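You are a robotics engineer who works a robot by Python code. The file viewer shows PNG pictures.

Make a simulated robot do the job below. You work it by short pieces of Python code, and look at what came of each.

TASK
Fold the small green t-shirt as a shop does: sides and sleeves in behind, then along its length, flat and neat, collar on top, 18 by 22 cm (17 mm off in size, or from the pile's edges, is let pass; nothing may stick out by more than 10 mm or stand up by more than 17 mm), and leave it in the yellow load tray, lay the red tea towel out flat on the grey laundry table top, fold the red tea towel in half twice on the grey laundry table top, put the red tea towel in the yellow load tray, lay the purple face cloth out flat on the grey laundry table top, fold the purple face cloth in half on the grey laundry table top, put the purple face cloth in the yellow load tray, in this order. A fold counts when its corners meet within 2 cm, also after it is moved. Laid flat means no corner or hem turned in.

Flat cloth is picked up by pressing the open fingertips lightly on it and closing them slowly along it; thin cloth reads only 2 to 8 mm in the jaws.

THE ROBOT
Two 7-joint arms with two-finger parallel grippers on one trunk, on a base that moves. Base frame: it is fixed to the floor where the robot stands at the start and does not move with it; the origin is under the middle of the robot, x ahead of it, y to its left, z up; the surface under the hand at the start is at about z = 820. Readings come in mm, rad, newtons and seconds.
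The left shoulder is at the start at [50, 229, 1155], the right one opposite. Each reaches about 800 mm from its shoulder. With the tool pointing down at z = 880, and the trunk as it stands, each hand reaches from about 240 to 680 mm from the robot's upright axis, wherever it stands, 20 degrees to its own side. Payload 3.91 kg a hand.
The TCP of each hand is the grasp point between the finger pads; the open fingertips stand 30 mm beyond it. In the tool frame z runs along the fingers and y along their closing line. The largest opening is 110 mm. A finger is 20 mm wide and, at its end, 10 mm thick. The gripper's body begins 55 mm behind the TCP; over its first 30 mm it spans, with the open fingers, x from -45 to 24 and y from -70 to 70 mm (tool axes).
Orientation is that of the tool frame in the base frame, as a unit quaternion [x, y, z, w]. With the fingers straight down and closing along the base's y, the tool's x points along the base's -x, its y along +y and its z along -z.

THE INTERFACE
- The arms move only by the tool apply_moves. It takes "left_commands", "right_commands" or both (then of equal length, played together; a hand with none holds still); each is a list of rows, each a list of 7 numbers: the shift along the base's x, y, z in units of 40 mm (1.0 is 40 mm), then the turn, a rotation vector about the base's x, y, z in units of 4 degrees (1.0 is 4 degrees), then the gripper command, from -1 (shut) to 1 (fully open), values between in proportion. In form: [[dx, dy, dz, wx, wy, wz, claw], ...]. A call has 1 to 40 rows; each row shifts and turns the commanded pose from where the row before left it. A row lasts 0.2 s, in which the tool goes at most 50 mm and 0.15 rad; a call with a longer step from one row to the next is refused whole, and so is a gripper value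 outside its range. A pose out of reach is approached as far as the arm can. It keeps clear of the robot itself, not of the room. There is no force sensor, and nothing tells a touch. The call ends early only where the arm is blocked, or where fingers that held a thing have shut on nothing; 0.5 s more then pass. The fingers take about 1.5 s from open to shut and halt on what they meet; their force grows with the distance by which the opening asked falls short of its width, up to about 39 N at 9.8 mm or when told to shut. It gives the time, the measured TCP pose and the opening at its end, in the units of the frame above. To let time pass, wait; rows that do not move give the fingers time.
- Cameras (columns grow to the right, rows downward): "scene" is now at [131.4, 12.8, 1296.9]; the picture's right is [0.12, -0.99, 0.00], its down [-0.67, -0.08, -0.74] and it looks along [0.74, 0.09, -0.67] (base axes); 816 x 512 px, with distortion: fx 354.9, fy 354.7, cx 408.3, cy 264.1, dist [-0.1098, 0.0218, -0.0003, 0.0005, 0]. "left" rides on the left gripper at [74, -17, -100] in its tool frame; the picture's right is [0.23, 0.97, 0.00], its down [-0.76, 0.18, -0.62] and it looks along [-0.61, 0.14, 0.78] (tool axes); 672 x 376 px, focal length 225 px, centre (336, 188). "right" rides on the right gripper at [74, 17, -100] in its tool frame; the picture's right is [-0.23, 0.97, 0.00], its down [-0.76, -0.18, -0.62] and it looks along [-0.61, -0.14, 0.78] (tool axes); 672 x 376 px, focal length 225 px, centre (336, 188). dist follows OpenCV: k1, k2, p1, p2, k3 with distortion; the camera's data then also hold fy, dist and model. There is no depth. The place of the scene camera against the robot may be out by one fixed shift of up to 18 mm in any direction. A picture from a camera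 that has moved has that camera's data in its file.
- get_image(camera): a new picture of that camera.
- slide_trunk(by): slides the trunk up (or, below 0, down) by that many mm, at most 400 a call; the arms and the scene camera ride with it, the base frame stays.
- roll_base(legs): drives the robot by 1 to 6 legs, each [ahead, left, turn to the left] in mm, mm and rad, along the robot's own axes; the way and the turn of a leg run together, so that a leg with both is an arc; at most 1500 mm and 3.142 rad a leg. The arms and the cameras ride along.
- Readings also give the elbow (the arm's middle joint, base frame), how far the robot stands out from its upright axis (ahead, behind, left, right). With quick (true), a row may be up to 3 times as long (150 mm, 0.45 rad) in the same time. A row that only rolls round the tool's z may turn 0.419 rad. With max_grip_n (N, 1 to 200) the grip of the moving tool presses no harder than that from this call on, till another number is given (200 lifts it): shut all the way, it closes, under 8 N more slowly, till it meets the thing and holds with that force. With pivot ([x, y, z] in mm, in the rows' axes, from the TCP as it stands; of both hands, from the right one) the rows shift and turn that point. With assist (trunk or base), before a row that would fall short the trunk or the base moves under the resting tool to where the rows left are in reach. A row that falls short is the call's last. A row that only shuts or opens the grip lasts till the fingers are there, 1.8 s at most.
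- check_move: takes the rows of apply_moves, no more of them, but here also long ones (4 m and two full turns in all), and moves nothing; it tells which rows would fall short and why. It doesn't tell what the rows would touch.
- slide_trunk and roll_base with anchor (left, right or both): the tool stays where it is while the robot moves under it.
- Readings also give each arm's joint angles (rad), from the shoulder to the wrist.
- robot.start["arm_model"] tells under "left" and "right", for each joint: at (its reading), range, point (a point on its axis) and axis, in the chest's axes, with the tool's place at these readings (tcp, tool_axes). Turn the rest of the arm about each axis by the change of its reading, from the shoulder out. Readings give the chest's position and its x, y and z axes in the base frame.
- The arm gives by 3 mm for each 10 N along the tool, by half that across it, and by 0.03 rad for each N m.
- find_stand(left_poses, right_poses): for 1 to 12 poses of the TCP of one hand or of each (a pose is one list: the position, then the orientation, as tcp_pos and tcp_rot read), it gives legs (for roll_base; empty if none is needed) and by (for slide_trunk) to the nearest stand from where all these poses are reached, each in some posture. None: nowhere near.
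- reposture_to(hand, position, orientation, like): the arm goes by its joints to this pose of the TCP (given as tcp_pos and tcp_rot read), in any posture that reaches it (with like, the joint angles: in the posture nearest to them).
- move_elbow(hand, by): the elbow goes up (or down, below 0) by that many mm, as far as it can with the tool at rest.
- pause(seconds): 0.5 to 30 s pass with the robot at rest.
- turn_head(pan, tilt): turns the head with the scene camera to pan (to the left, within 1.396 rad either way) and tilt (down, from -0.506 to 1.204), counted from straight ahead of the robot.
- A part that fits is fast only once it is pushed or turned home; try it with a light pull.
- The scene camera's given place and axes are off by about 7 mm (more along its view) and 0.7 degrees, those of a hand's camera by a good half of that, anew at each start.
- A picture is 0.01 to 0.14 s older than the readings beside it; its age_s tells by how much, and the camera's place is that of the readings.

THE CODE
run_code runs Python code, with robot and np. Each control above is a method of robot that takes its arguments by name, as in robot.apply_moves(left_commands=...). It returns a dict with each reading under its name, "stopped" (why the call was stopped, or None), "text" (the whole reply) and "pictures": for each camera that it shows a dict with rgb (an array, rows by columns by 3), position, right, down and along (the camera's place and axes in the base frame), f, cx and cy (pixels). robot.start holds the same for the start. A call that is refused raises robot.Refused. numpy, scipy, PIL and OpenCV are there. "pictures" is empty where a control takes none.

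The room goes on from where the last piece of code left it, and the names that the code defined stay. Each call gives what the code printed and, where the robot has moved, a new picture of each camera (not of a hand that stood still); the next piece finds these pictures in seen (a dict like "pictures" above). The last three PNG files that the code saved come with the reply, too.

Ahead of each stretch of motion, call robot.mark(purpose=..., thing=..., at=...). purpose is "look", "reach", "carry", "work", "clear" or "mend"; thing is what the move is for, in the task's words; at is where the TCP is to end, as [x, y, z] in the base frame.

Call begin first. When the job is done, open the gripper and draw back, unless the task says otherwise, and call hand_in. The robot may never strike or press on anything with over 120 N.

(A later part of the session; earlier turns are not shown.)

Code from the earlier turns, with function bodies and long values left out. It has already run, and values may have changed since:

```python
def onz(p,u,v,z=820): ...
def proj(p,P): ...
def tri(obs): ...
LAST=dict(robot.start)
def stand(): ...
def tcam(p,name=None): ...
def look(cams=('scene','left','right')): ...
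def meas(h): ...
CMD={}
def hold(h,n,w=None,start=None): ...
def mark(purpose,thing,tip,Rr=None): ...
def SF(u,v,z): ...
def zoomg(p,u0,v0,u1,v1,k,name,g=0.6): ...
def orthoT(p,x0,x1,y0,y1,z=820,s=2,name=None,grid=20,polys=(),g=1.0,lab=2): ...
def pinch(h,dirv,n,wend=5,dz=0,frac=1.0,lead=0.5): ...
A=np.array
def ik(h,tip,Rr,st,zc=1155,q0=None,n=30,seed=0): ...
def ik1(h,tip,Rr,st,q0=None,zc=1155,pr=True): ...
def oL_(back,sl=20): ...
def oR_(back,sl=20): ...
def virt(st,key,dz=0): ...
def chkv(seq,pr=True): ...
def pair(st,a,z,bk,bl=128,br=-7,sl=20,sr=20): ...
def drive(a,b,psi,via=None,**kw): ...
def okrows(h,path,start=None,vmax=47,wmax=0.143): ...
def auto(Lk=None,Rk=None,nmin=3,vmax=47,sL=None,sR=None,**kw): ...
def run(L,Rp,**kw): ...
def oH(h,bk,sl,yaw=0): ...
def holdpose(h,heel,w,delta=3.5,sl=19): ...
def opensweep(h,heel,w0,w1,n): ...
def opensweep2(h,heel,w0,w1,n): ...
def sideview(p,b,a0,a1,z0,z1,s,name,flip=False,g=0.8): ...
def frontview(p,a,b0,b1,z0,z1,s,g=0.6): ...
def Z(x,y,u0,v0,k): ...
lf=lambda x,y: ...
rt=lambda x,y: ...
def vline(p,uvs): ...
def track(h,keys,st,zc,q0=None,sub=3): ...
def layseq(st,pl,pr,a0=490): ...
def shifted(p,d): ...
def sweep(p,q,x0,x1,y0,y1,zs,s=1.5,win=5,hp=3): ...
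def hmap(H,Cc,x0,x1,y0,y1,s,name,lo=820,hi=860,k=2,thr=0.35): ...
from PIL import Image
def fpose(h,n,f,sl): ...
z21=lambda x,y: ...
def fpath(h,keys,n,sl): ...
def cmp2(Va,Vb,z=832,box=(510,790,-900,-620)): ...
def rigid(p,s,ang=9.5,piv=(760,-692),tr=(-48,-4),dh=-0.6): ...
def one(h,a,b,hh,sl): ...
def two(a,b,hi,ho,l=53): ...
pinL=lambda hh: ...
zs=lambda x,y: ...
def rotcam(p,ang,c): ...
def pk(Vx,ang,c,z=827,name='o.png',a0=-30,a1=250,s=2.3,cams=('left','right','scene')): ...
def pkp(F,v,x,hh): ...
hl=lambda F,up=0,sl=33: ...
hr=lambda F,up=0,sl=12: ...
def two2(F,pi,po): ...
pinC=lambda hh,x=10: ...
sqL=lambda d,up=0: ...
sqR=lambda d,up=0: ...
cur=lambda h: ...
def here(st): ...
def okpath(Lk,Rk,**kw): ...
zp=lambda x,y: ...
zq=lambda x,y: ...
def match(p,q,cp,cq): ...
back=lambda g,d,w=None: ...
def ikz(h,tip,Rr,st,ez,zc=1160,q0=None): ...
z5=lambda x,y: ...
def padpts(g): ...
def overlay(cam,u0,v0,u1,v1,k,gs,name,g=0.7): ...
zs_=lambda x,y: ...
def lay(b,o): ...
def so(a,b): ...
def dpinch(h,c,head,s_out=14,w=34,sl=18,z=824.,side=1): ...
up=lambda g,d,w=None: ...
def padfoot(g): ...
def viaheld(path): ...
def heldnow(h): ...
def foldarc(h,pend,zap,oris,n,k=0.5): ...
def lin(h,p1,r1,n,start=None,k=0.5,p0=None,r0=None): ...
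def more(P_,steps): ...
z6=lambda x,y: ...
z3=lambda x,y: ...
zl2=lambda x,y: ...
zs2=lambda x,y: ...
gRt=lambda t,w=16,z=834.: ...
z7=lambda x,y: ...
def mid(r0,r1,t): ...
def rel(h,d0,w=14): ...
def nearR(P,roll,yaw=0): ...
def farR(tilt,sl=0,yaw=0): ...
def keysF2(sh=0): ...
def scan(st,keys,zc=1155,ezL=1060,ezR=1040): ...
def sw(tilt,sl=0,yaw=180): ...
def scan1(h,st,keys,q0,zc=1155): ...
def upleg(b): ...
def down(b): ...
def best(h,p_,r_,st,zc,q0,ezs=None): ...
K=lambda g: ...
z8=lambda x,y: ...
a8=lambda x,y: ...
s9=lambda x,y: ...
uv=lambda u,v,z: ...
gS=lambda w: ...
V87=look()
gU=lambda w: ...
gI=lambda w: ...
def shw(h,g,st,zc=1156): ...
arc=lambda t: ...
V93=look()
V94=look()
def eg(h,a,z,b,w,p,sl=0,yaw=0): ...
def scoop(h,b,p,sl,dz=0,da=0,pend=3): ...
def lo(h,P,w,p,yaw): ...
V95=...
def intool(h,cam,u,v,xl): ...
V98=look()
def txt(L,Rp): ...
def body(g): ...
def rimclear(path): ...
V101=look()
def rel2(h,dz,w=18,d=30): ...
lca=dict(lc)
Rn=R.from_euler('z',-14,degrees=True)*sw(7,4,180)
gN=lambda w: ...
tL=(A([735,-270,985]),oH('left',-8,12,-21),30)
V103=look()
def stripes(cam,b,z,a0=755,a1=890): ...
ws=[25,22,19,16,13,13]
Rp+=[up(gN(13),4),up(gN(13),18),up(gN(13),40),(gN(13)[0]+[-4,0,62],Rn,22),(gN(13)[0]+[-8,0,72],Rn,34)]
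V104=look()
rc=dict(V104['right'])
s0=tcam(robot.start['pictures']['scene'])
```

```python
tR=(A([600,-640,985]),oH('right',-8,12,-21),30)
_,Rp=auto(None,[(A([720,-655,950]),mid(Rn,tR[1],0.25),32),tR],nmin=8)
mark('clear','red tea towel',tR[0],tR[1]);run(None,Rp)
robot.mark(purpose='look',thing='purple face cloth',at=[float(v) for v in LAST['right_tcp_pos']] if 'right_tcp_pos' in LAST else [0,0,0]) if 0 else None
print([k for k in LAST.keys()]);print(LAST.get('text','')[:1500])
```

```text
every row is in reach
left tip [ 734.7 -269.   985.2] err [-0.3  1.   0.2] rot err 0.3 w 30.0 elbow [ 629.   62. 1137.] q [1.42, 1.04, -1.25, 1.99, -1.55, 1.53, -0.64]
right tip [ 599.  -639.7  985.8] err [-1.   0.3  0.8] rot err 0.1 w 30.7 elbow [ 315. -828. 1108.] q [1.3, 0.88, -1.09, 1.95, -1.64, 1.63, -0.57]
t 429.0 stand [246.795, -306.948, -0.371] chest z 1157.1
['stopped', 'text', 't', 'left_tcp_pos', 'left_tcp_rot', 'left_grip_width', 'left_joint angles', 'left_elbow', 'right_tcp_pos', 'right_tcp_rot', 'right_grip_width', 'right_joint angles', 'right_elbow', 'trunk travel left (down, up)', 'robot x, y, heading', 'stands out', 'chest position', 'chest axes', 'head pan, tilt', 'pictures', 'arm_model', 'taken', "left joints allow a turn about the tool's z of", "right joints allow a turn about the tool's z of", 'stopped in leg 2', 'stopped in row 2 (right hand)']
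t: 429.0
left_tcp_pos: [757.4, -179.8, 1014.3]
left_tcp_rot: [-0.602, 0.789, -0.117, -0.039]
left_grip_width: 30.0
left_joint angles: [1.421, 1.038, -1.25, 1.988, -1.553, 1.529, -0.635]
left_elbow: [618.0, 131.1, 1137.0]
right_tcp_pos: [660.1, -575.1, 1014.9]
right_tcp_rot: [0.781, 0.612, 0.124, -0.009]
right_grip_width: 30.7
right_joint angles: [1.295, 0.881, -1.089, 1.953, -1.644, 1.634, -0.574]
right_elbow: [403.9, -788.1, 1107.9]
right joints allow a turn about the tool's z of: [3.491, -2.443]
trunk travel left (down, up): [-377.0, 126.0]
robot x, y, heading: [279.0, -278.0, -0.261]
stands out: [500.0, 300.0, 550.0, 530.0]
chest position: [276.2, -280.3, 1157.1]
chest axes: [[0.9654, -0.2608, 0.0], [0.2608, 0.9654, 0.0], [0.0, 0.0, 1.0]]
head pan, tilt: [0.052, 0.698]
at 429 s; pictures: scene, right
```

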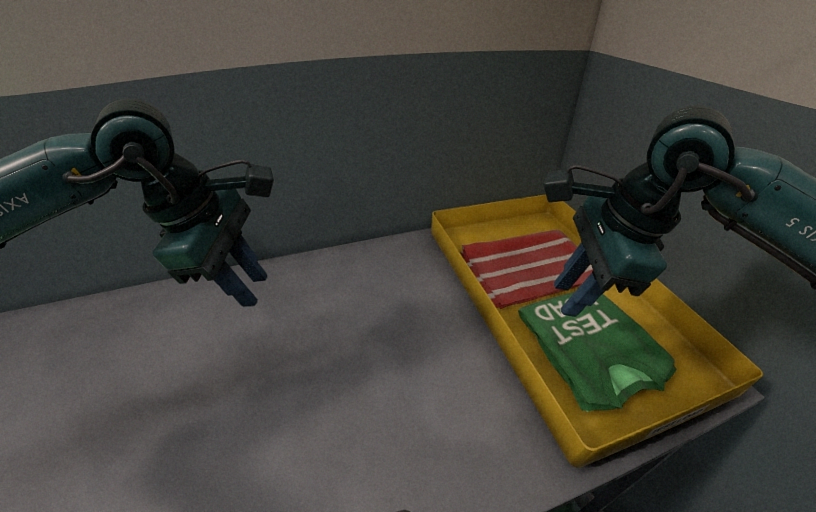

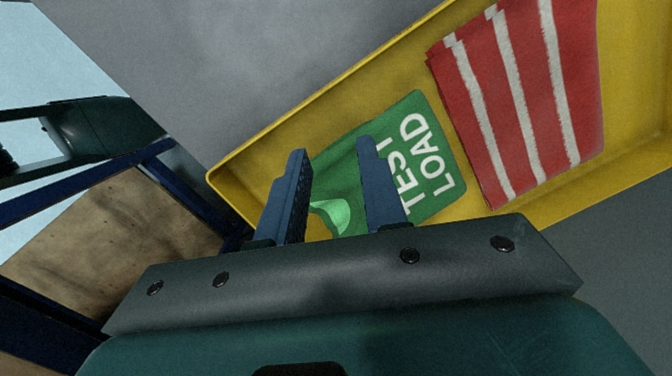

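```python
ims=[orthoT(c,-700,700,-500,1300,z=0,s=0.4,g=0.6,grid=100) for c in (V95['left'],V87['left'],V98['left'],V94['left'])]
Image.fromarray(np.vstack([np.hstack(ims[:2]),np.hstack(ims[2:])])).save('a.png')
orthoT(s0,300,760,400,950,z=822,s=2,g=0.6,name='b.png');
```

```text
at 429 s; pictures: a.png, b.png
```

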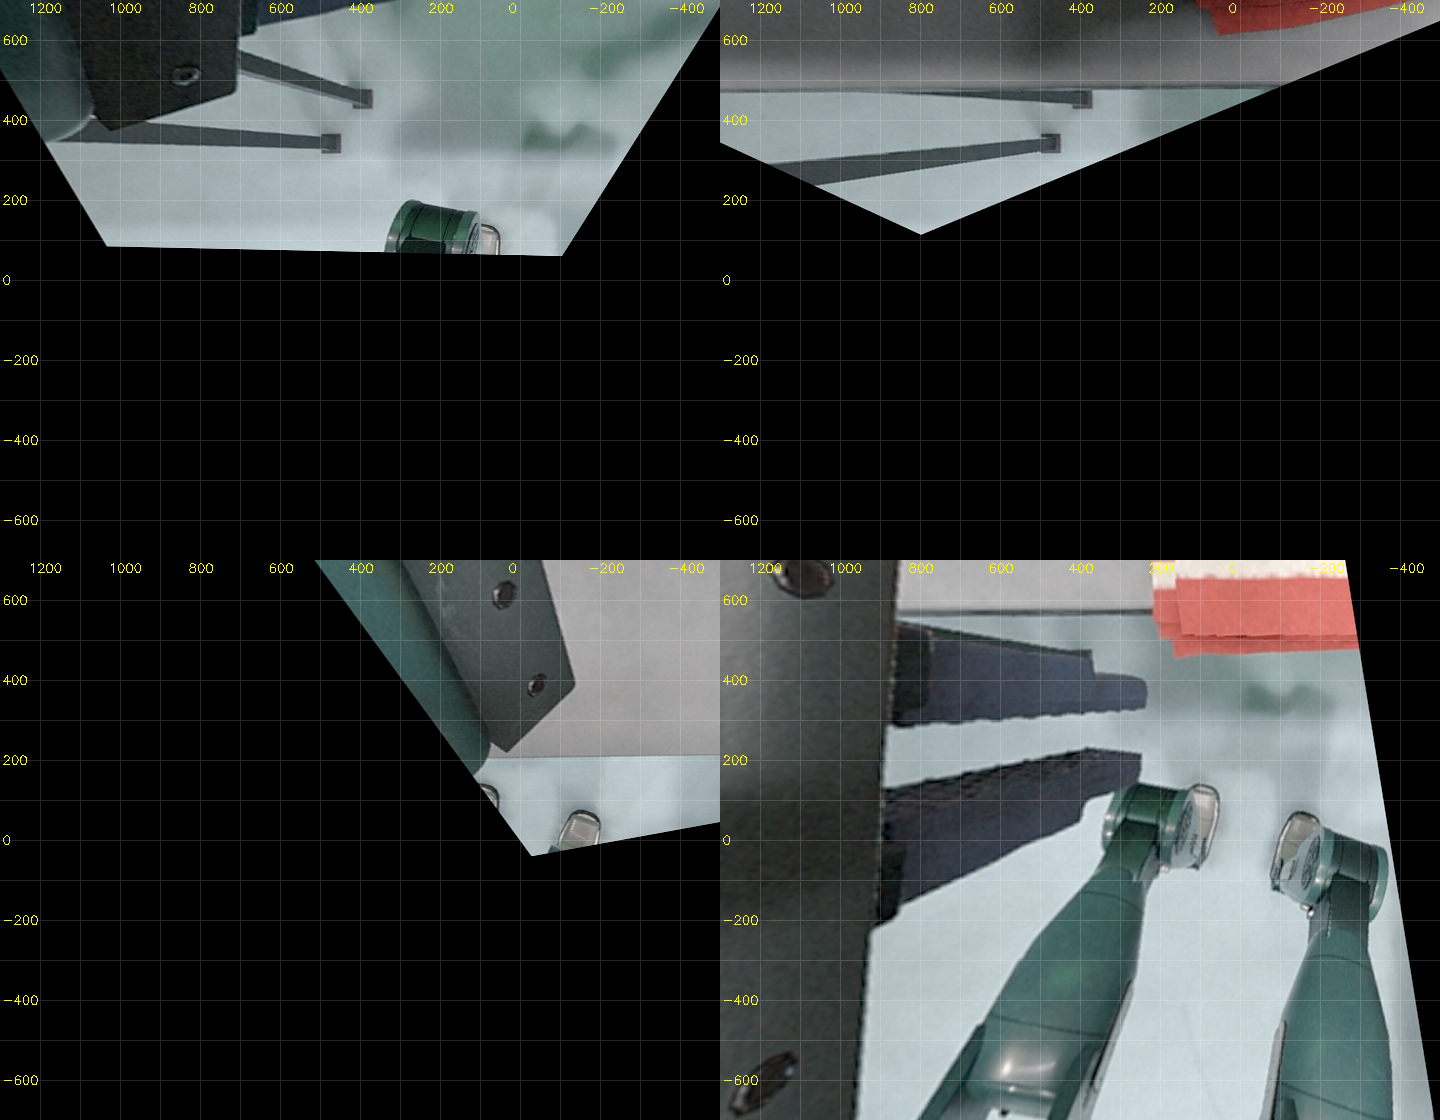

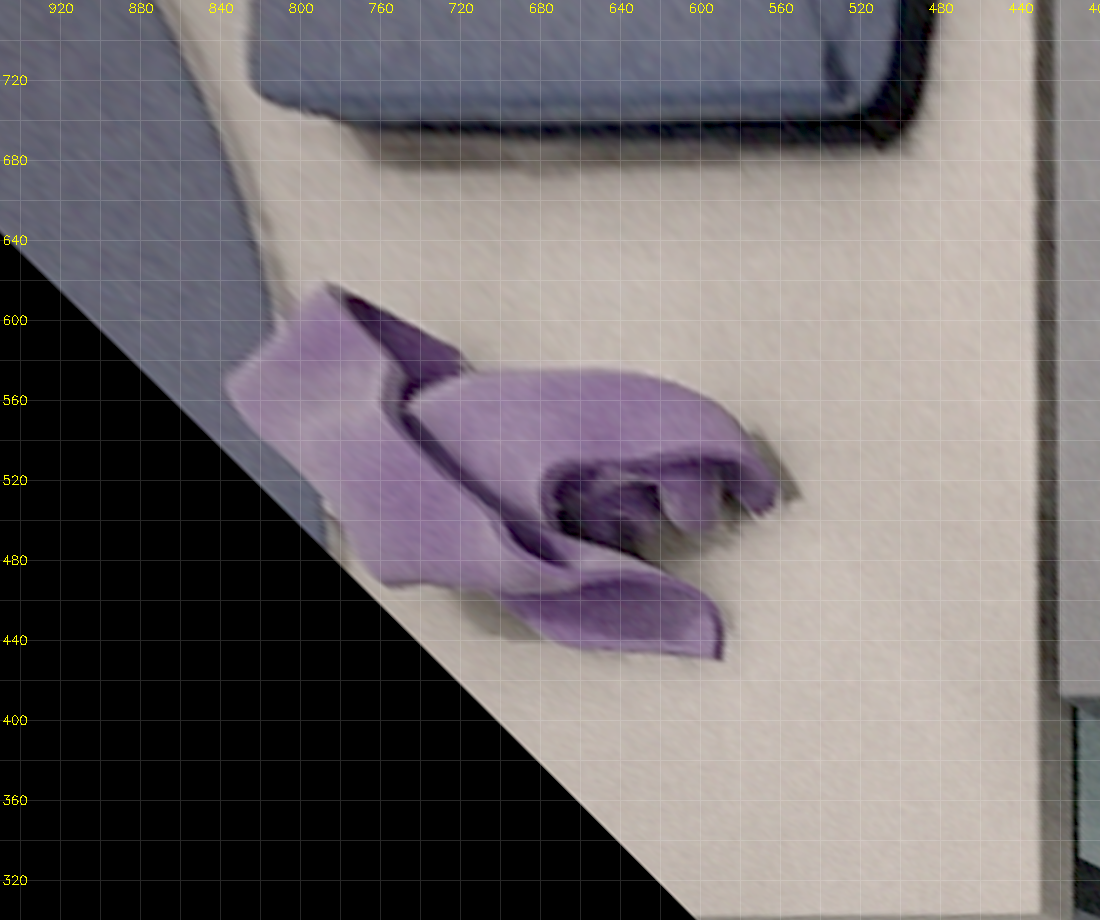

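```python
mark('reach','purple face cloth',[436,529,985],tL[1])
r=drive(50,225,10);print(r.get('stopped'));V105=look()
```

```text
left tip [440.5 523.2 985.1] err [0. 0. 0.] rot err 0.0 w 30.0 elbow [ 174.  747. 1137.] q [1.42, 1.04, -1.25, 1.99, -1.55, 1.53, -0.64]
right tip [523.4 137.6 985.6] err [0. 0. 0.] rot err 0.0 w 30.7 elbow [ 383. -173. 1108.] q [1.3, 0.88, -1.09, 1.95, -1.64, 1.63, -0.57]
t 434.1 stand [43.164, 224.116, 0.183] chest z 1157.1
None
at 434 s; pictures: scene, right, left
```

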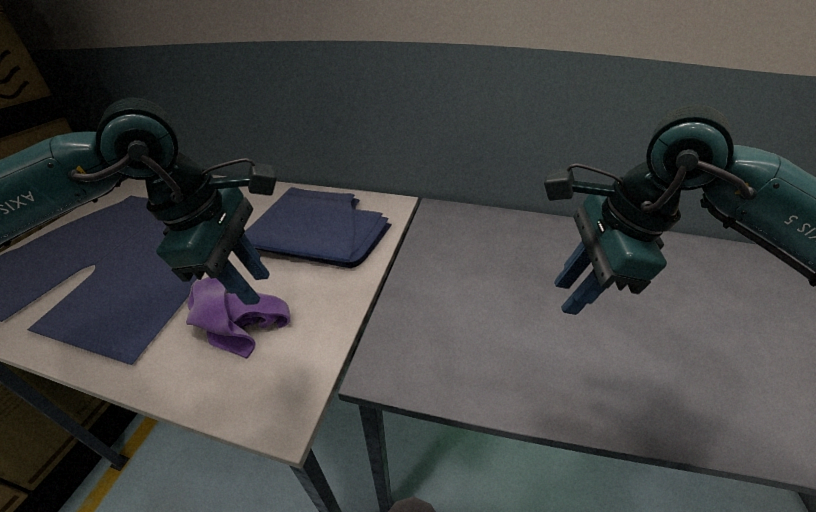

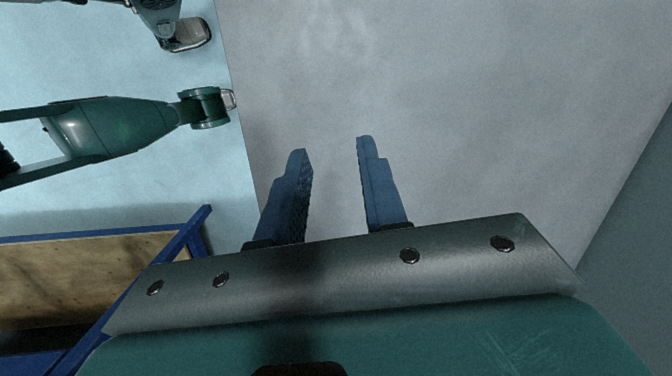

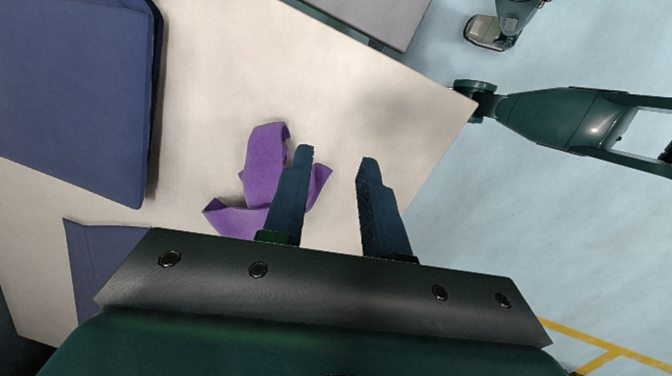

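```python
def avg(cam,n=6):
    c=dict(look((cam,))[cam]);c['rgb']=np.mean([c['rgb'].astype(float)]+[look((cam,))[cam]['rgb'].astype(float) for i in range(n-1)],0).astype(np.uint8);return c
sc=avg('scene');lc=avg('left');V105['scene']=sc;V105['left']=lc
zoomg(sc,175,265,305,365,9,'a.png',g=0.6)
zoomg(lc,190,110,345,250,7,'b.png',g=0.7)
zoomg(s0,0,260,125,355,9,'c.png',g=0.6);print(sc['position'],lc['position'])
```

```text
[ 174.3  253.4 1297.8] [ 449.   473.1 1122.9]
at 434 s; pictures: a.png, b.png, c.png
```

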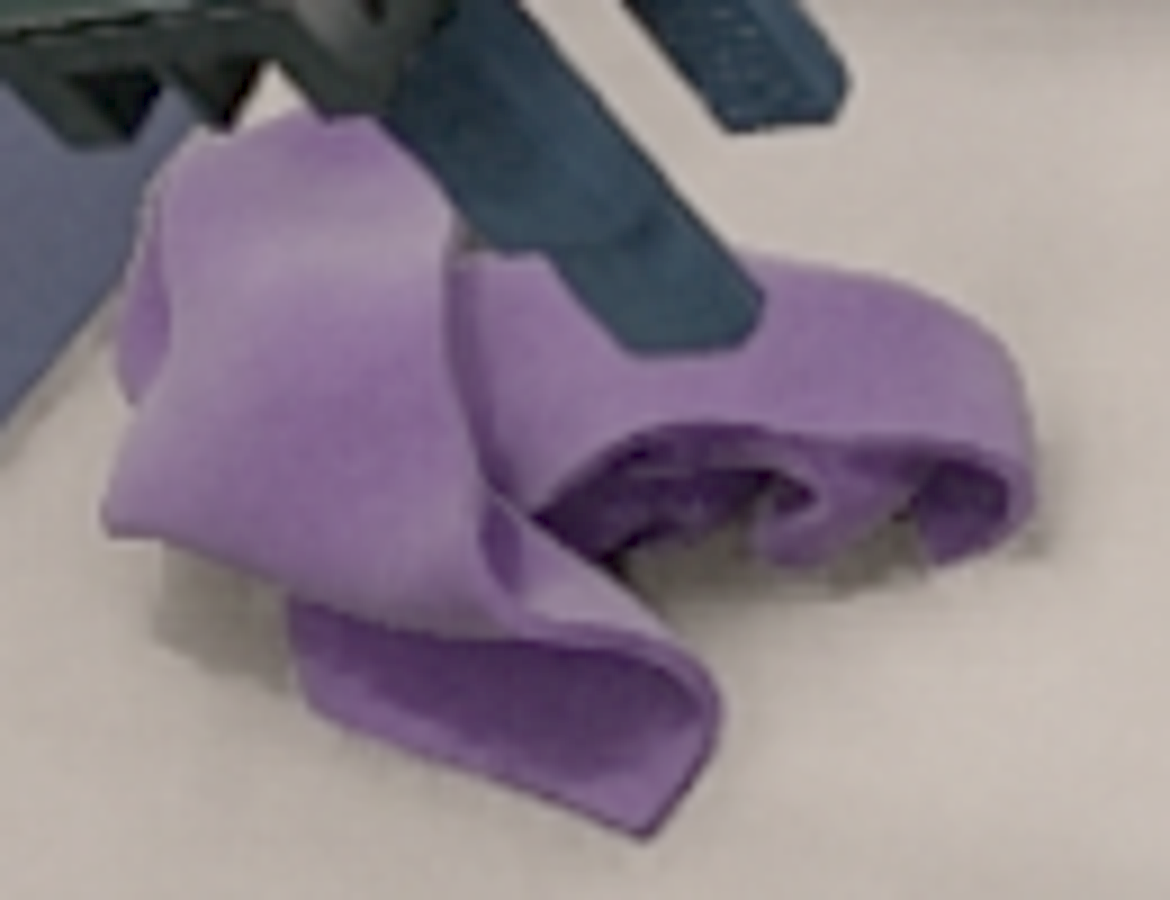

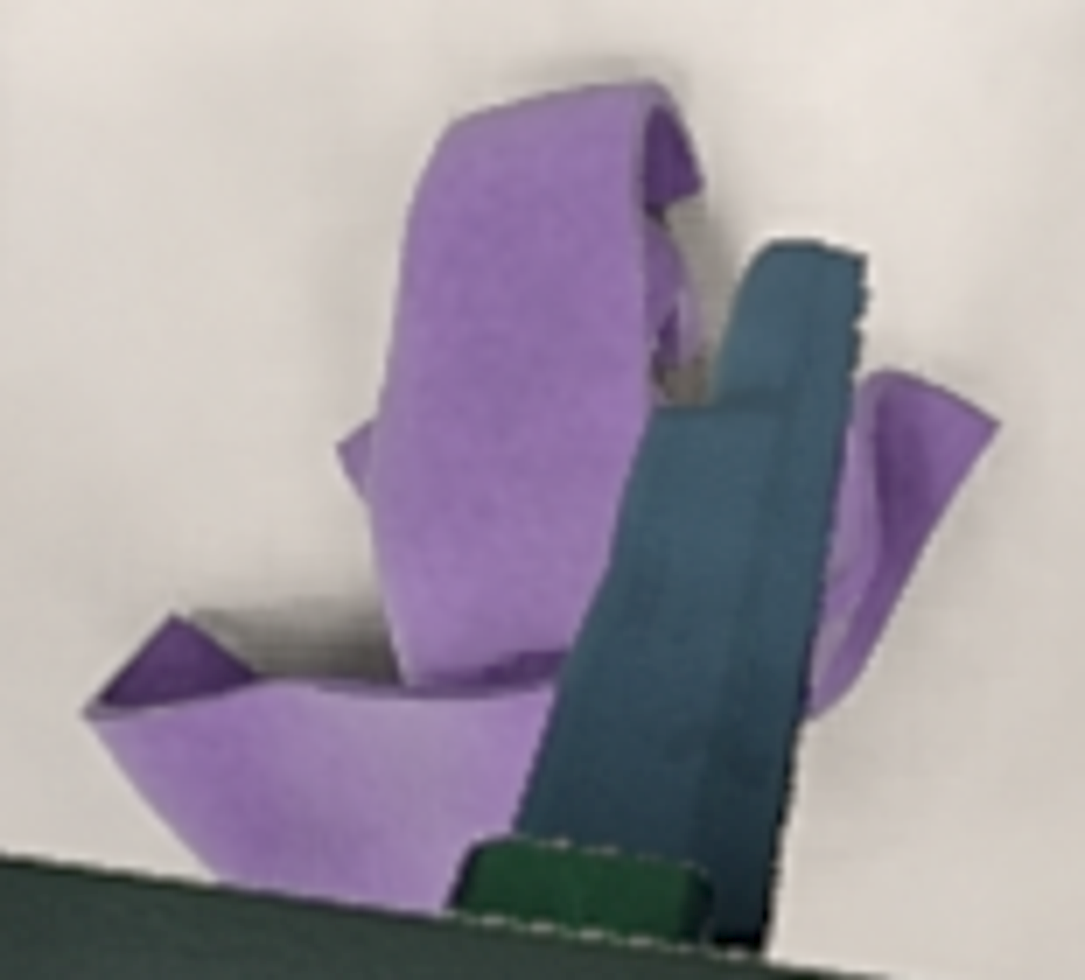

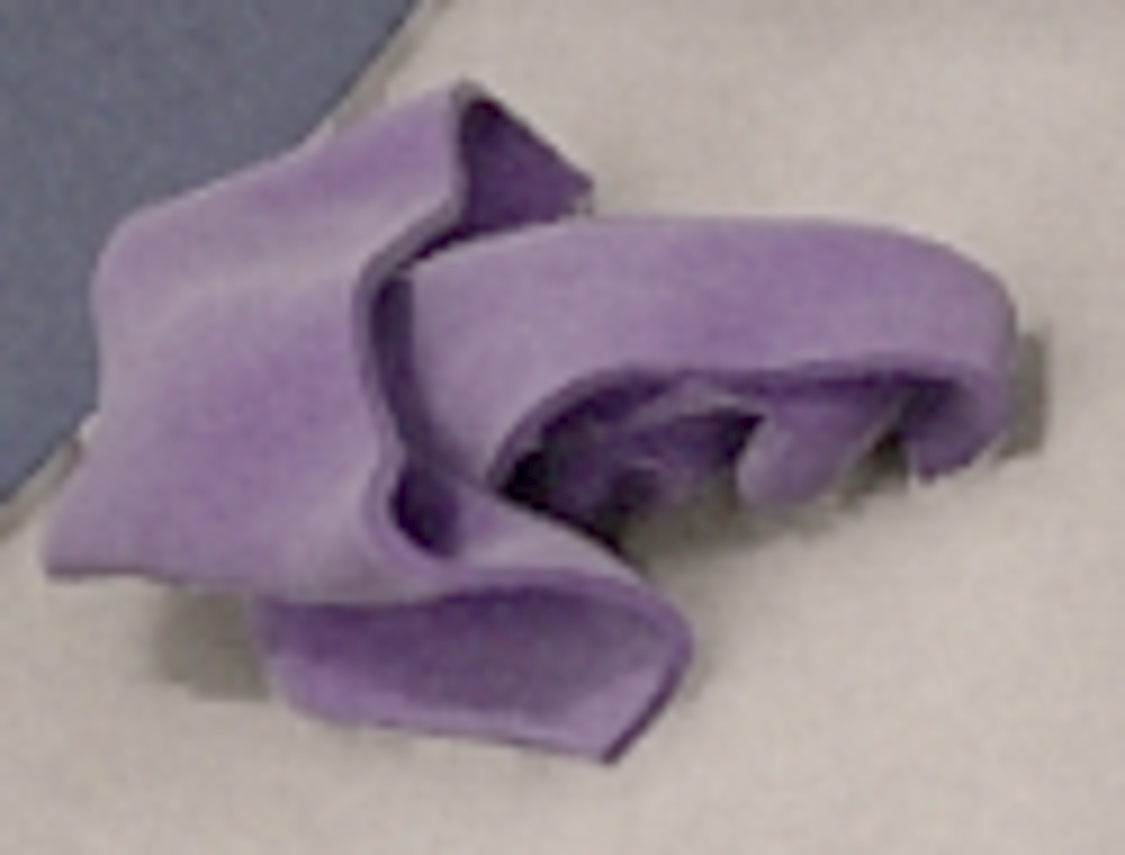

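```python
zs=lambda x,y:(sc,*Z(x,y,175,265,9));zl=lambda x,y:(lc,*Z(x,y,190,110,7));z0=lambda x,y:(s0,*Z(x,y,0,260,9))
for k,o in {'C1':[zs(648,838),zl(1000,423),z0(612,765)],'C1 sl':[zs(648,838),zl(1000,423)],'hem bend':[zs(720,715),zl(890,370),z0(692,640)],'C3':[zl(175,615),z0(592,185)],'apex':[zl(85,713),z0(462,85)],'arch end':[zs(930,565),zl(702,190),z0(915,480)],'C2':[zs(105,525),z0(45,570)],'low hem kink':[zs(310,705),zl(850,690),z0(300,715)]}.items(): print(k,tri(o))
# beige table corner
print(tri([(sc,302,466),(lc,479,104)]))
for z in (815,820,825): print(z,onz(sc,302,466,z),onz(lc,479,104,z),onz(lc,*Z(338,445,190,110,7),z))
```

```text
C1 (array([431.3, 591. , 821.4]), [array([-0.4,  0.5]), array([-0.1, -0.2]), array([ 0.1, -0.5])])
C1 sl (array([431.3, 590.2, 823.1]), [array([-0.3, -0. ]), array([-0. , -0.3])])
hem bend (array([456.1, 588.2, 827.7]), [array([0.1, 0.4]), array([-0.2, -0.1]), array([-0.3, -0.2])])
C3 (array([581. , 715.4, 825.6]), [array([-0.1, -0.1]), array([-0.1,  0. ])])
apex (array([578.1, 720.9, 859.9]), [array([0.4, 0.6]), array([ 0.6, -0.2])])
arch end (array([503. , 572.6, 822.4]), [array([-0.2,  0.2]), array([0.1, 0. ]), array([ 0.3, -0.3])])
C2 (array([449.5, 716.1, 848.8]), [array([-0.1,  0.2]), array([ 0.1, -0.2])])
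low hem kink (array([435.5, 663.8, 826.5]), [array([1.3, 1.5]), array([-0.5,  1.2]), array([-0.4, -0.8])])
(array([304.2, 432.1, 812.5]), [array([-2.2,  0.5]), array([ 0.1, -2.4])])
815 [304.9 428.7 815. ] [303.7 434.6 815. ] [559.8 663.6 815. ]
820 [303.6 426.8 820. ] [306.  435.3 820. ] [558.  660.5 820. ]
825 [302.2 425.  825. ] [308.4 435.9 825. ] [556.2 657.4 825. ]
at 434 s; pictures: none, as the robot has not moved
```

```python
hs=A([(652,828),(690,775),(712,730),(712,695),(685,660),(640,640),(580,630),(530,622),(497,590),(485,540),(490,490),(465,410),(450,330),(450,265)],float)
h0=A([(615,755),(655,705),(683,660),(682,630),(655,600),(610,582),(530,575),(450,575),(410,562),(383,525),(387,485),(400,460),(378,400),(362,330),(368,285),(410,245),(450,212),(458,150),(462,92)],float)
def dens(P,n=300):
    d=np.r_[0,np.cumsum(np.linalg.norm(np.diff(P,axis=0),axis=1))];t=np.linspace(0,d[-1],n);return np.c_[np.interp(t,d,P[:,0]),np.interp(t,d,P[:,1])]
D0=dens(h0);j0=0;H=[]
for p in hs:
    es=[]
    for j in range(len(D0)):
        X,e=tri([zs(*p),z0(*D0[j])]);es.append((np.abs(e).sum(),j,X))
    c=[(round(e,1),j,np.round(X)) for k,(e,j,X) in enumerate(es) if 0<k<len(es)-1 and e<=es[k-1][0] and e<es[k+1][0] and e<1.5 and 810<X[2]<900]
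    print(p,c[:3])
```

```text
[652. 828.] [(np.float64(0.0), 3, array([434., 591., 821.]))]
[690. 775.] [(np.float64(0.0), 24, array([446., 590., 823.]))]
[712. 730.] [(np.float64(0.0), 39, array([455., 590., 826.]))]
[712. 695.] [(np.float64(0.0), 52, array([456., 588., 835.])), (np.float64(0.0), 101, array([418., 543., 897.]))]
[685. 660.] [(np.float64(0.4), 74, array([450., 584., 853.])), (np.float64(0.6), 77, array([448., 581., 857.])), (np.float64(1.2), 84, array([442., 574., 865.]))]
[640. 640.] [(np.float64(0.0), 73, array([465., 610., 833.])), (np.float64(0.4), 77, array([461., 606., 838.])), (np.float64(0.6), 80, array([458., 602., 842.]))]
[580. 630.] [(np.float64(0.0), 100, array([455., 611., 847.])), (np.float64(0.6), 105, array([451., 606., 853.])), (np.float64(1.2), 109, array([447., 602., 858.]))]
[530. 622.] [(np.float64(0.0), 117, array([452., 619., 850.])), (np.float64(0.6), 121, array([449., 615., 855.])), (np.float64(0.0), 138, array([435., 596., 878.]))]
[497. 590.] [(np.float64(0.6), 106, array([477., 657., 817.])), (np.float64(1.2), 110, array([473., 652., 823.])), (np.float64(0.0), 145, array([443., 611., 872.]))]
[485. 540.] [(np.float64(0.2), 159, array([452., 619., 873.]))]
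[490. 490.] [(np.float64(0.0), 173, array([462., 626., 873.]))]
[465. 410.] [(np.float64(0.2), 195, array([475., 639., 878.]))]
[450. 330.] [(np.float64(0.0), 217, array([488., 650., 882.]))]
[450. 265.] [(np.float64(0.0), 236, array([508., 667., 875.]))]
at 434 s; pictures: none, as the robot has not moved
```

```python
Rb=oH('right',0,64,-17);print(Rb.apply([0,0,1]),Rb.apply([0,1,0]),Rb.apply([1,0,0]))
gB=(A([461,606,837]),Rb,30)
aL_=(A([400,760,1010]),oH('left',-8,25,10),30)
L,Rp=auto([aL_],[(A([470,380,950]),mid(CMD['right'][1],Rb,0.7),30),back(gB,55)],nmin=10)
print(len(L),txt(L+hold('left',2,start=L[-1]),Rp+[back(gB,25),gB]));print([int(np.linalg.norm(l[0]-r[0])) for l,r in zip(L,Rp)])
st=stand();st=(st[0],st[1],np.degrees(st[2]))
for ez in(1000,1060,1120):
    q,pts,e=ikz('right',gB[0],Rb,st,ez,1157);print(np.round(q,2),np.round(pts[3]),np.round(pts[5]),round(e,1))
```

```text
[ 0.3  0.9 -0.4] [ 1.  -0.3  0. ] [0.1 0.4 0.9]
12 every row is in reach
[386, 374, 359, 342, 324, 305, 287, 272, 262, 256, 254, 254]
[ 1.  -0.2 -1.6  1.1 -2.8  0.4  0.8] [ 375.  125. 1000.] [403. 417. 933.] 0.0
[ 1.3 -0.2 -2.   1.1 -3.1  0.3  1.6] [ 396.  144. 1060.] [403. 417. 933.] 0.0
[ 1.5 -0.4 -2.3  1.1 -3.5  0.4  2.4] [ 389.  182. 1120.] [403. 417. 933.] 0.0
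at 434 s; pictures: scene
```

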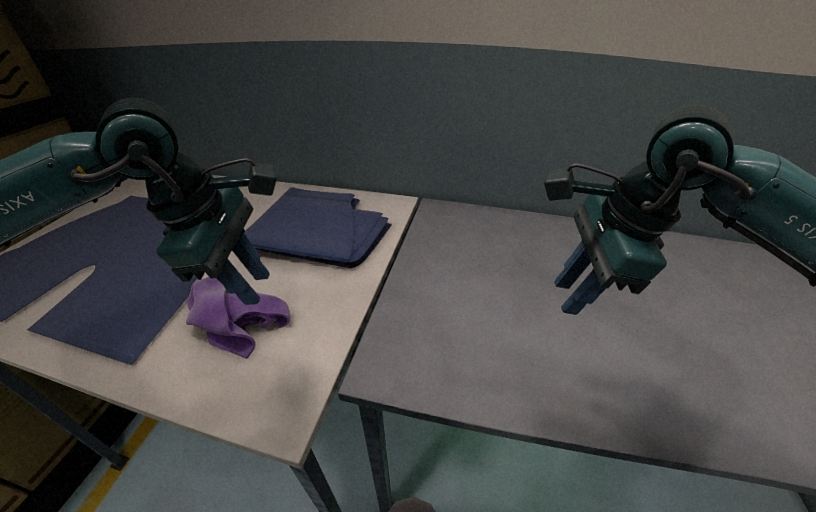

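```python
Rb=oH('right',0,62,-7);gB=(A([460,606,838]),Rb,30)
L,Rp=auto([aL_],[(A([480,380,950]),mid(CMD['right'][1],Rb,0.7),30),back(gB,55)],nmin=12)
t=txt(L+hold('left',2,start=L[-1]),Rp+[back(gB,25),gB]);print(t)
if 'every' in t:
    mark('reach','purple face cloth',gB[0],Rb);run(L,Rp);V106=look()
    overlay(V106['right'],220,20,460,240,5,[gB],'a.png');zoomg(V106['scene'],175,265,305,365,9,'b.png',g=0.6)
```

```text
every row is in reach
every row is in reach
left tip [ 399.9  760.2 1010.3] err [-0.1  0.2  0.3] rot err 0.1 w 30.0 elbow [  72.  772. 1147.] q [1.32, 1.38, -1.1, 1.4, -1.22, 1.64, -1.55]
right tip [453.7 558.5 864.5] err [-0.4  0.7  0.7] rot err 0.2 w 30.7 elbow [360.  74. 948.] q [0.81, 0.0, -1.22, 1.38, -2.28, 0.61, -0.12]
t 437.0 stand [42.987, 224.337, 0.183] chest z 1157.1
at 437 s; pictures: scene, right, left, a.png, b.png
```

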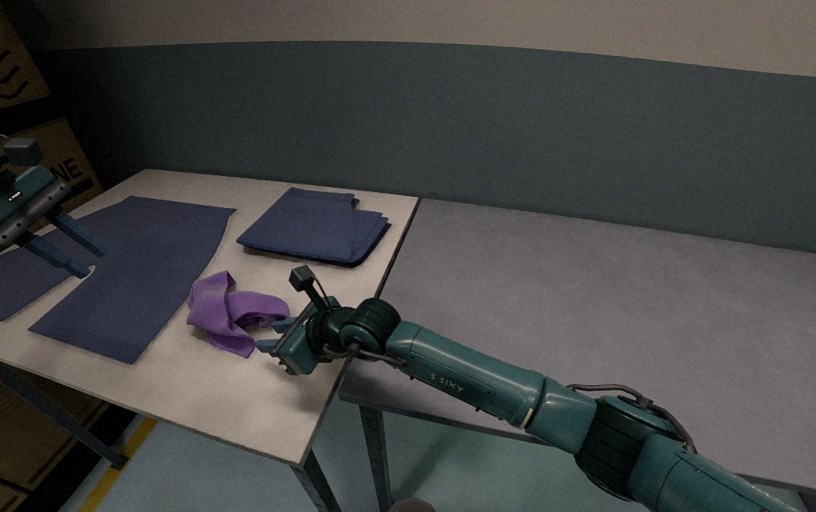

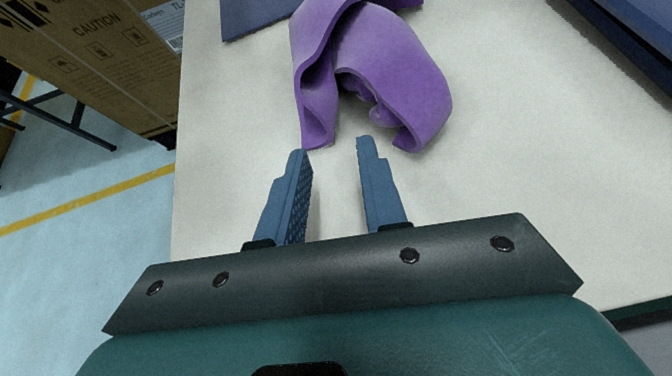

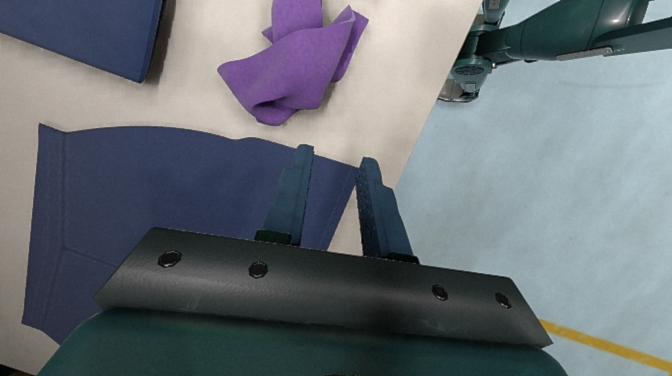

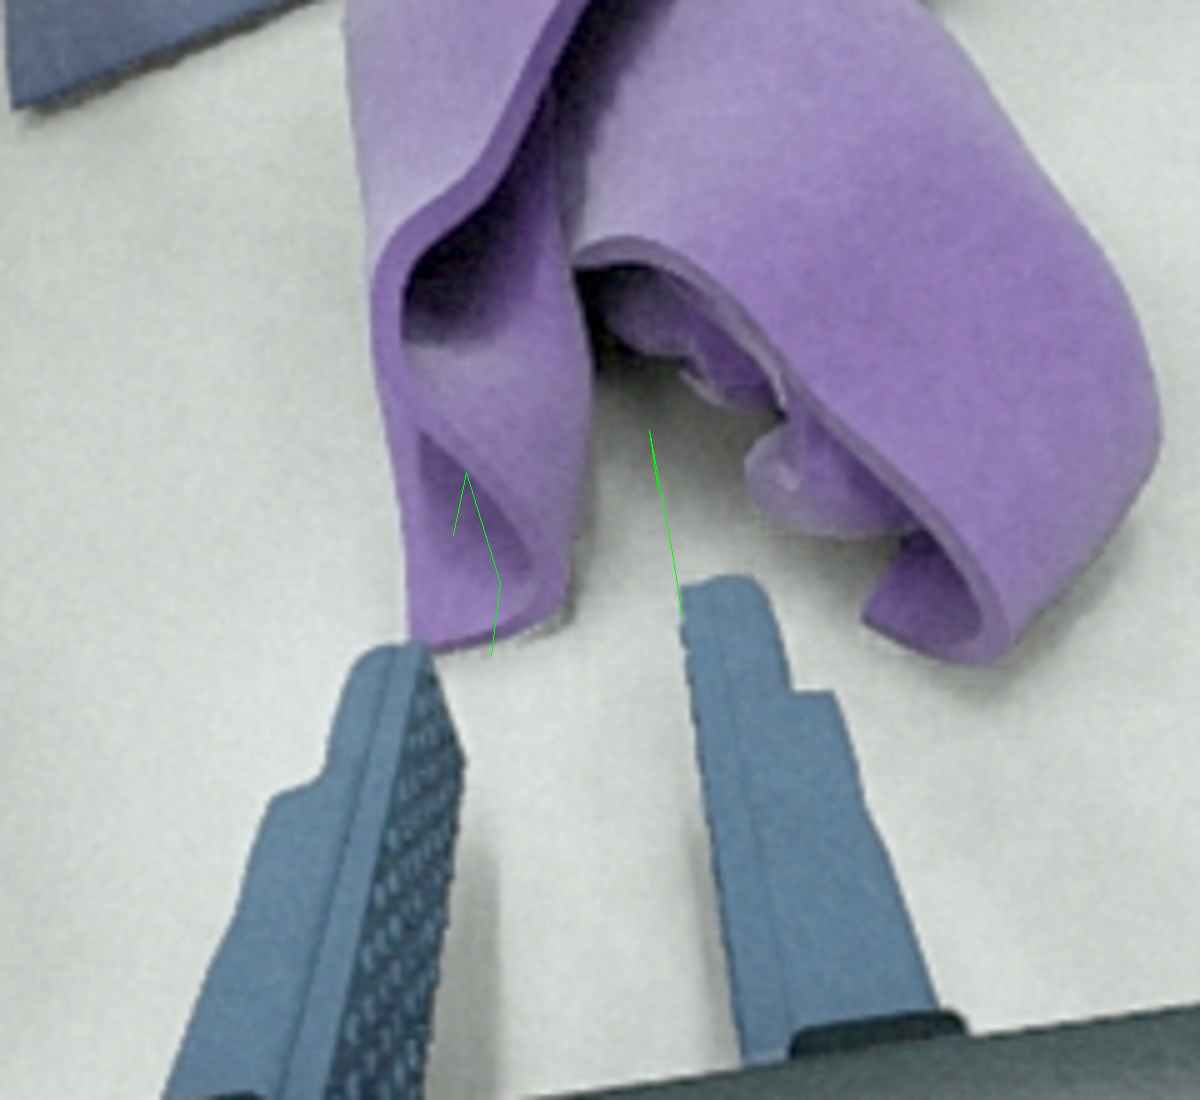

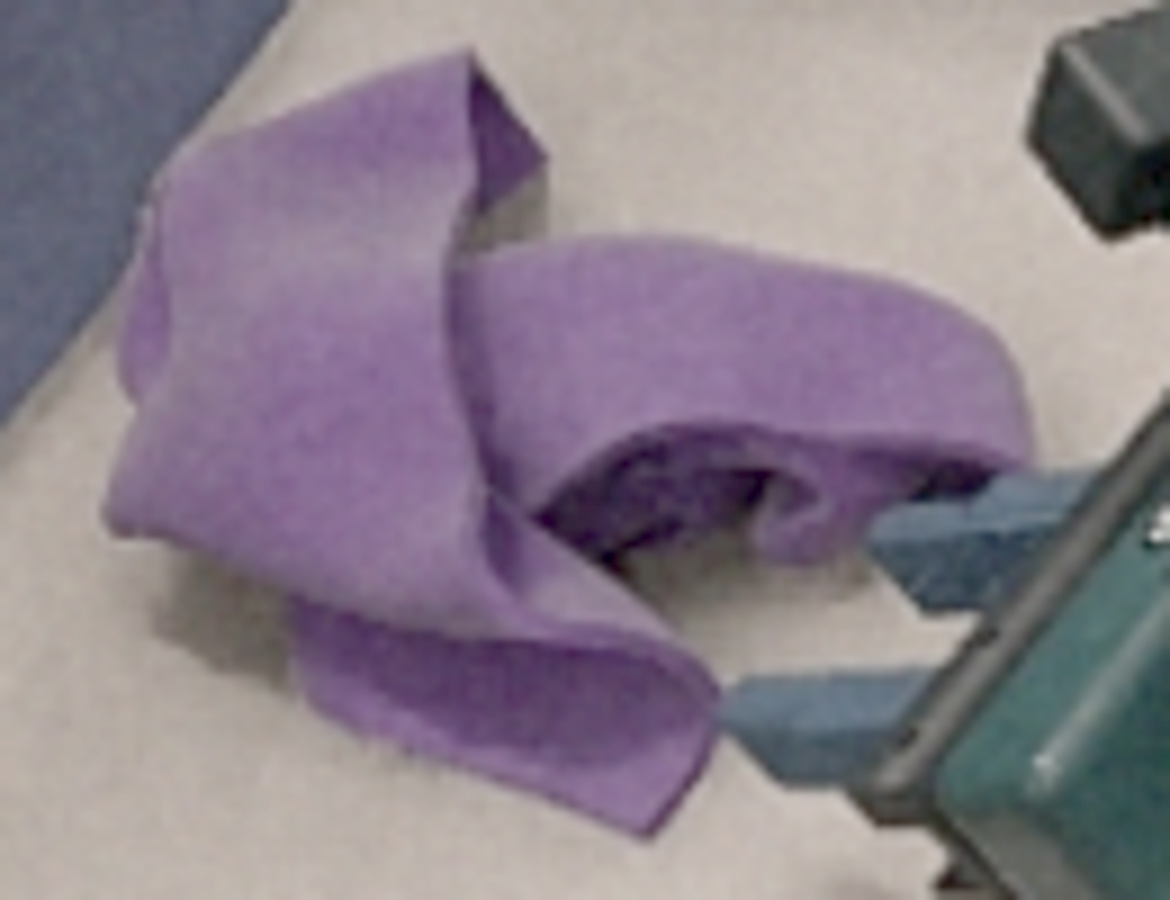

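```python
rc=V106['right'];zr=lambda x,y:(rc,*Z(x,y,220,20,5));s6=V106['scene'];zs6=lambda x,y:(s6,*Z(x,y,175,265,9))
print(tri([zr(413,657),zs6(648,838)]),tri([zr(863,620),zs(930,565)]),tri([zr(15,108),(s6,134,363)]))
for z in(821,824,827): print(z,onz(rc,*Z(413,657,220,20,5),z),onz(rc,*Z(863,620,220,20,5),z))
for xy,z in[((565,590),832),((545,560),840),((490,490),848),((430,420),852),((585,400),842),((750,480),830)]: print(xy,onz(rc,*Z(*xy,220,20,5),z))
p_,r_=meas('right');print(tri([zr(683,588),zs6(865,545)]),p_+r_.apply([10,15.3,0]))
```

```text
(array([427.9, 588.3, 831.3]), [array([1.2, 4. ]), array([-1.8, -1.2])]) (array([498.8, 570.7, 830.2]), [array([1.4, 3.5]), array([-1.6, -0.7])]) (array([362.7, 759.6, 838.9]), [array([0.4, 4.6]), array([-1.2, -2.5])])
821 [425.2 600.  821. ] [500.9 579.7 821. ]
824 [425.9 597.8 824. ] [500.2 577.9 824. ]
827 [426.6 595.6 827. ] [499.5 576.1 827. ]
(565, 590) [455.2 595.6 832. ]
(545, 560) [453.7 596.3 840. ]
(490, 490) [448.7 606.3 848. ]
(430, 420) [442.5 620.3 852. ]
(585, 400) [467.4 624.  842. ]
(750, 480) [490.3 607.2 830. ]
(array([470.5, 556. , 872.9]), [array([1.4, 5. ]), array([-1.6, -1.1])]) [469.4 561.3 873.4]
at 437 s; pictures: none, as the robot has not moved
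```

```python
gB=(A([458.5,615,838.5]),Rb,30)
_,Rp=auto(None,[gB],nmin=5)
gBc=(gB[0]+[1,0,1],Rb,0)
mark('reach','purple face cloth',gB[0],Rb);run(None,Rp+[(gB[0],Rb,20),(gBc[0],Rb,10),gBc,gBc]);V107=look()
zoomg(V107['right'],220,20,460,240,5,'a.png')
```

```text
every row is in reach
left tip [ 399.3  760.3 1010.2] err [-0.7  0.3  0.2] rot err 0.2 w 30.0 elbow [  71.  772. 1147.] q [1.32, 1.38, -1.1, 1.4, -1.22, 1.64, -1.55]
right tip [459.1 615.6 839.7] err [-0.4  0.6  0.2] rot err 0.4 w 3.1 elbow [348. 135. 963.] q [0.85, -0.21, -1.26, 1.03, -2.16, 0.48, -0.27]
t 444.5 stand [42.987, 224.337, 0.183] chest z 1157.1
at 445 s; pictures: scene, right, a.png
```

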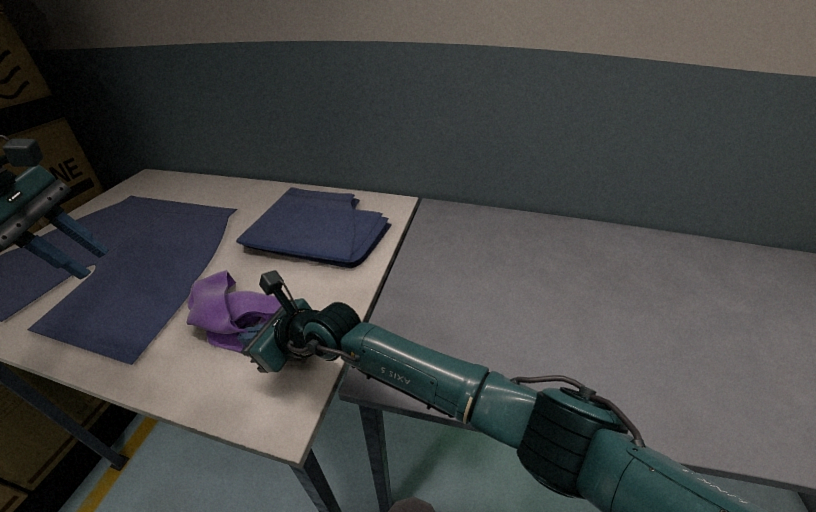

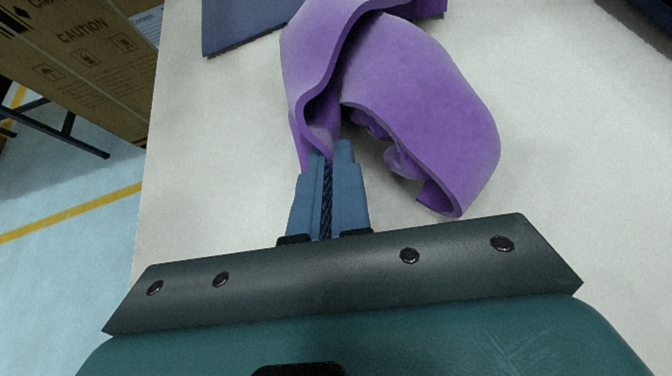

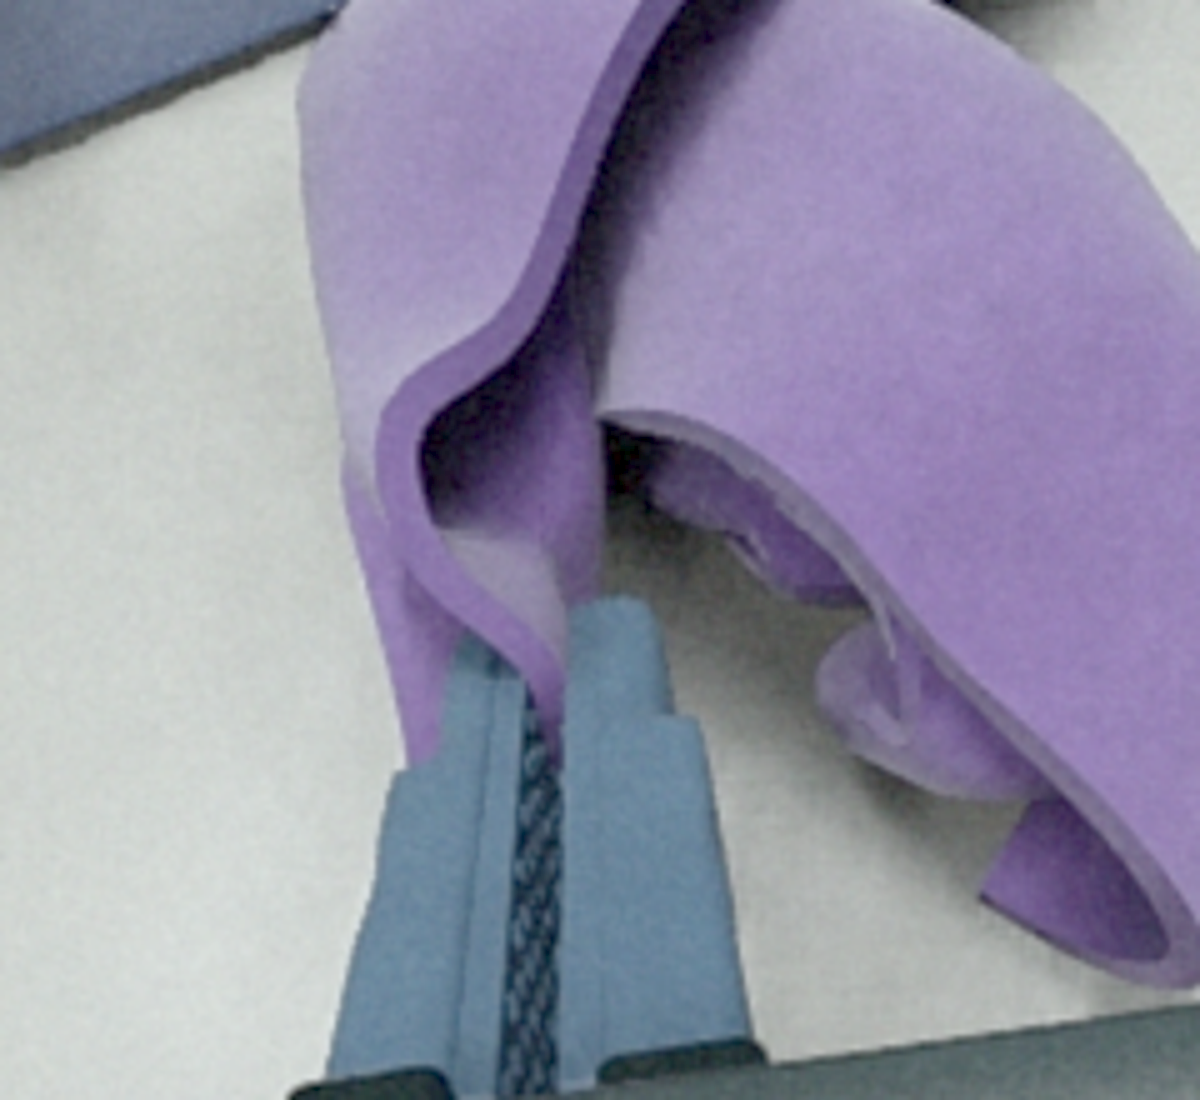

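```python
hR=(A([530,190,1215]),oH('right',-8,5,0),0)
Rk=[(A([465,590,915]),oH('right',0,58,-5),0),(A([490,440,1085]),oH('right',-3,35,0),0),hR]
wL=(A([490,520,990]),oH('left',0,80,0),44)
Lk=[(A([410,750,1015]),mid(CMD['left'][1],wL[1],0.2),32),(A([450,660,1010]),mid(CMD['left'][1],wL[1],0.6),38),wL]
L,Rp=auto(Lk,Rk,nmin=20,ts=[0.2,0.56,1]);t=txt(L,Rp);print(len(L),t,[int(np.linalg.norm(l[0]-r[0])) for l,r in zip(L,Rp)])
for ez in(900,950,1000,1080):
    q,pts,e=ikz('left',wL[0],wL[1],st,ez,1157);print(np.round(q,2),np.round(pts[3]),np.round(pts[5]),round(e,1))
```

```text
20 every row is in reach [226, 220, 212, 204, 197, 190, 187, 190, 201, 217, 237, 258, 280, 302, 324, 344, 363, 378, 391, 401]
[ 0.7  0.2  0.3  1.2 -1.6  2.1 -1.3] [238. 578. 940.] [ 481.  733. 1025.] 9.1
[ 0.7  0.3  0.1  1.1 -1.4  2.1 -1.3] [233. 601. 950.] [ 490.  737. 1028.] 0.0
[ 0.8  0.7 -0.5  1.1 -0.9  1.7 -1.5] [ 195.  684. 1000.] [ 490.  737. 1028.] 0.0
[ 1.2  0.9 -1.3  1.1 -0.4  1.5 -1.7] [ 194.  723. 1080.] [ 490.  737. 1028.] 0.0
at 445 s; pictures: scene
```

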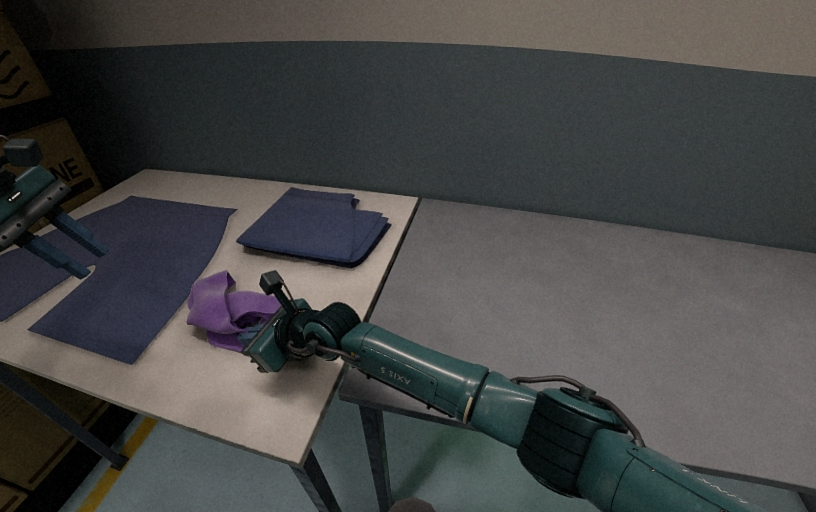

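```python
wL=(A([500,470,1000]),oH('left',0,80,0),44)
Lk=[(A([408,752,1015]),mid(CMD['left'][1],wL[1],0.15),32),(A([445,675,1020]),mid(CMD['left'][1],wL[1],0.55),38),wL]
L,Rp=auto(Lk,Rk,nmin=20,ts=[0.2,0.56,1])
mark('carry','purple face cloth',hR[0],hR[1]);run(L,Rp);V108=look()
```

```text
every row is in reach
left tip [ 500.1  469.7 1000.1] err [ 0.1 -0.3  0.1] rot err 0.3 w 42.6 elbow [ 202.  715. 1055.] q [1.04, 0.84, -1.09, 1.27, -0.52, 1.41, -1.57]
right tip [ 530.2  189.5 1215.3] err [ 0.2 -0.5  0.3] rot err 0.1 w 3.1 elbow [ 389.  -82. 1313.] q [2.17, 0.53, -1.53, 1.46, -1.18, 1.82, -0.38]
t 449.0 stand [42.987, 224.337, 0.183] chest z 1157.1
at 451 s; pictures: scene, right, left
```

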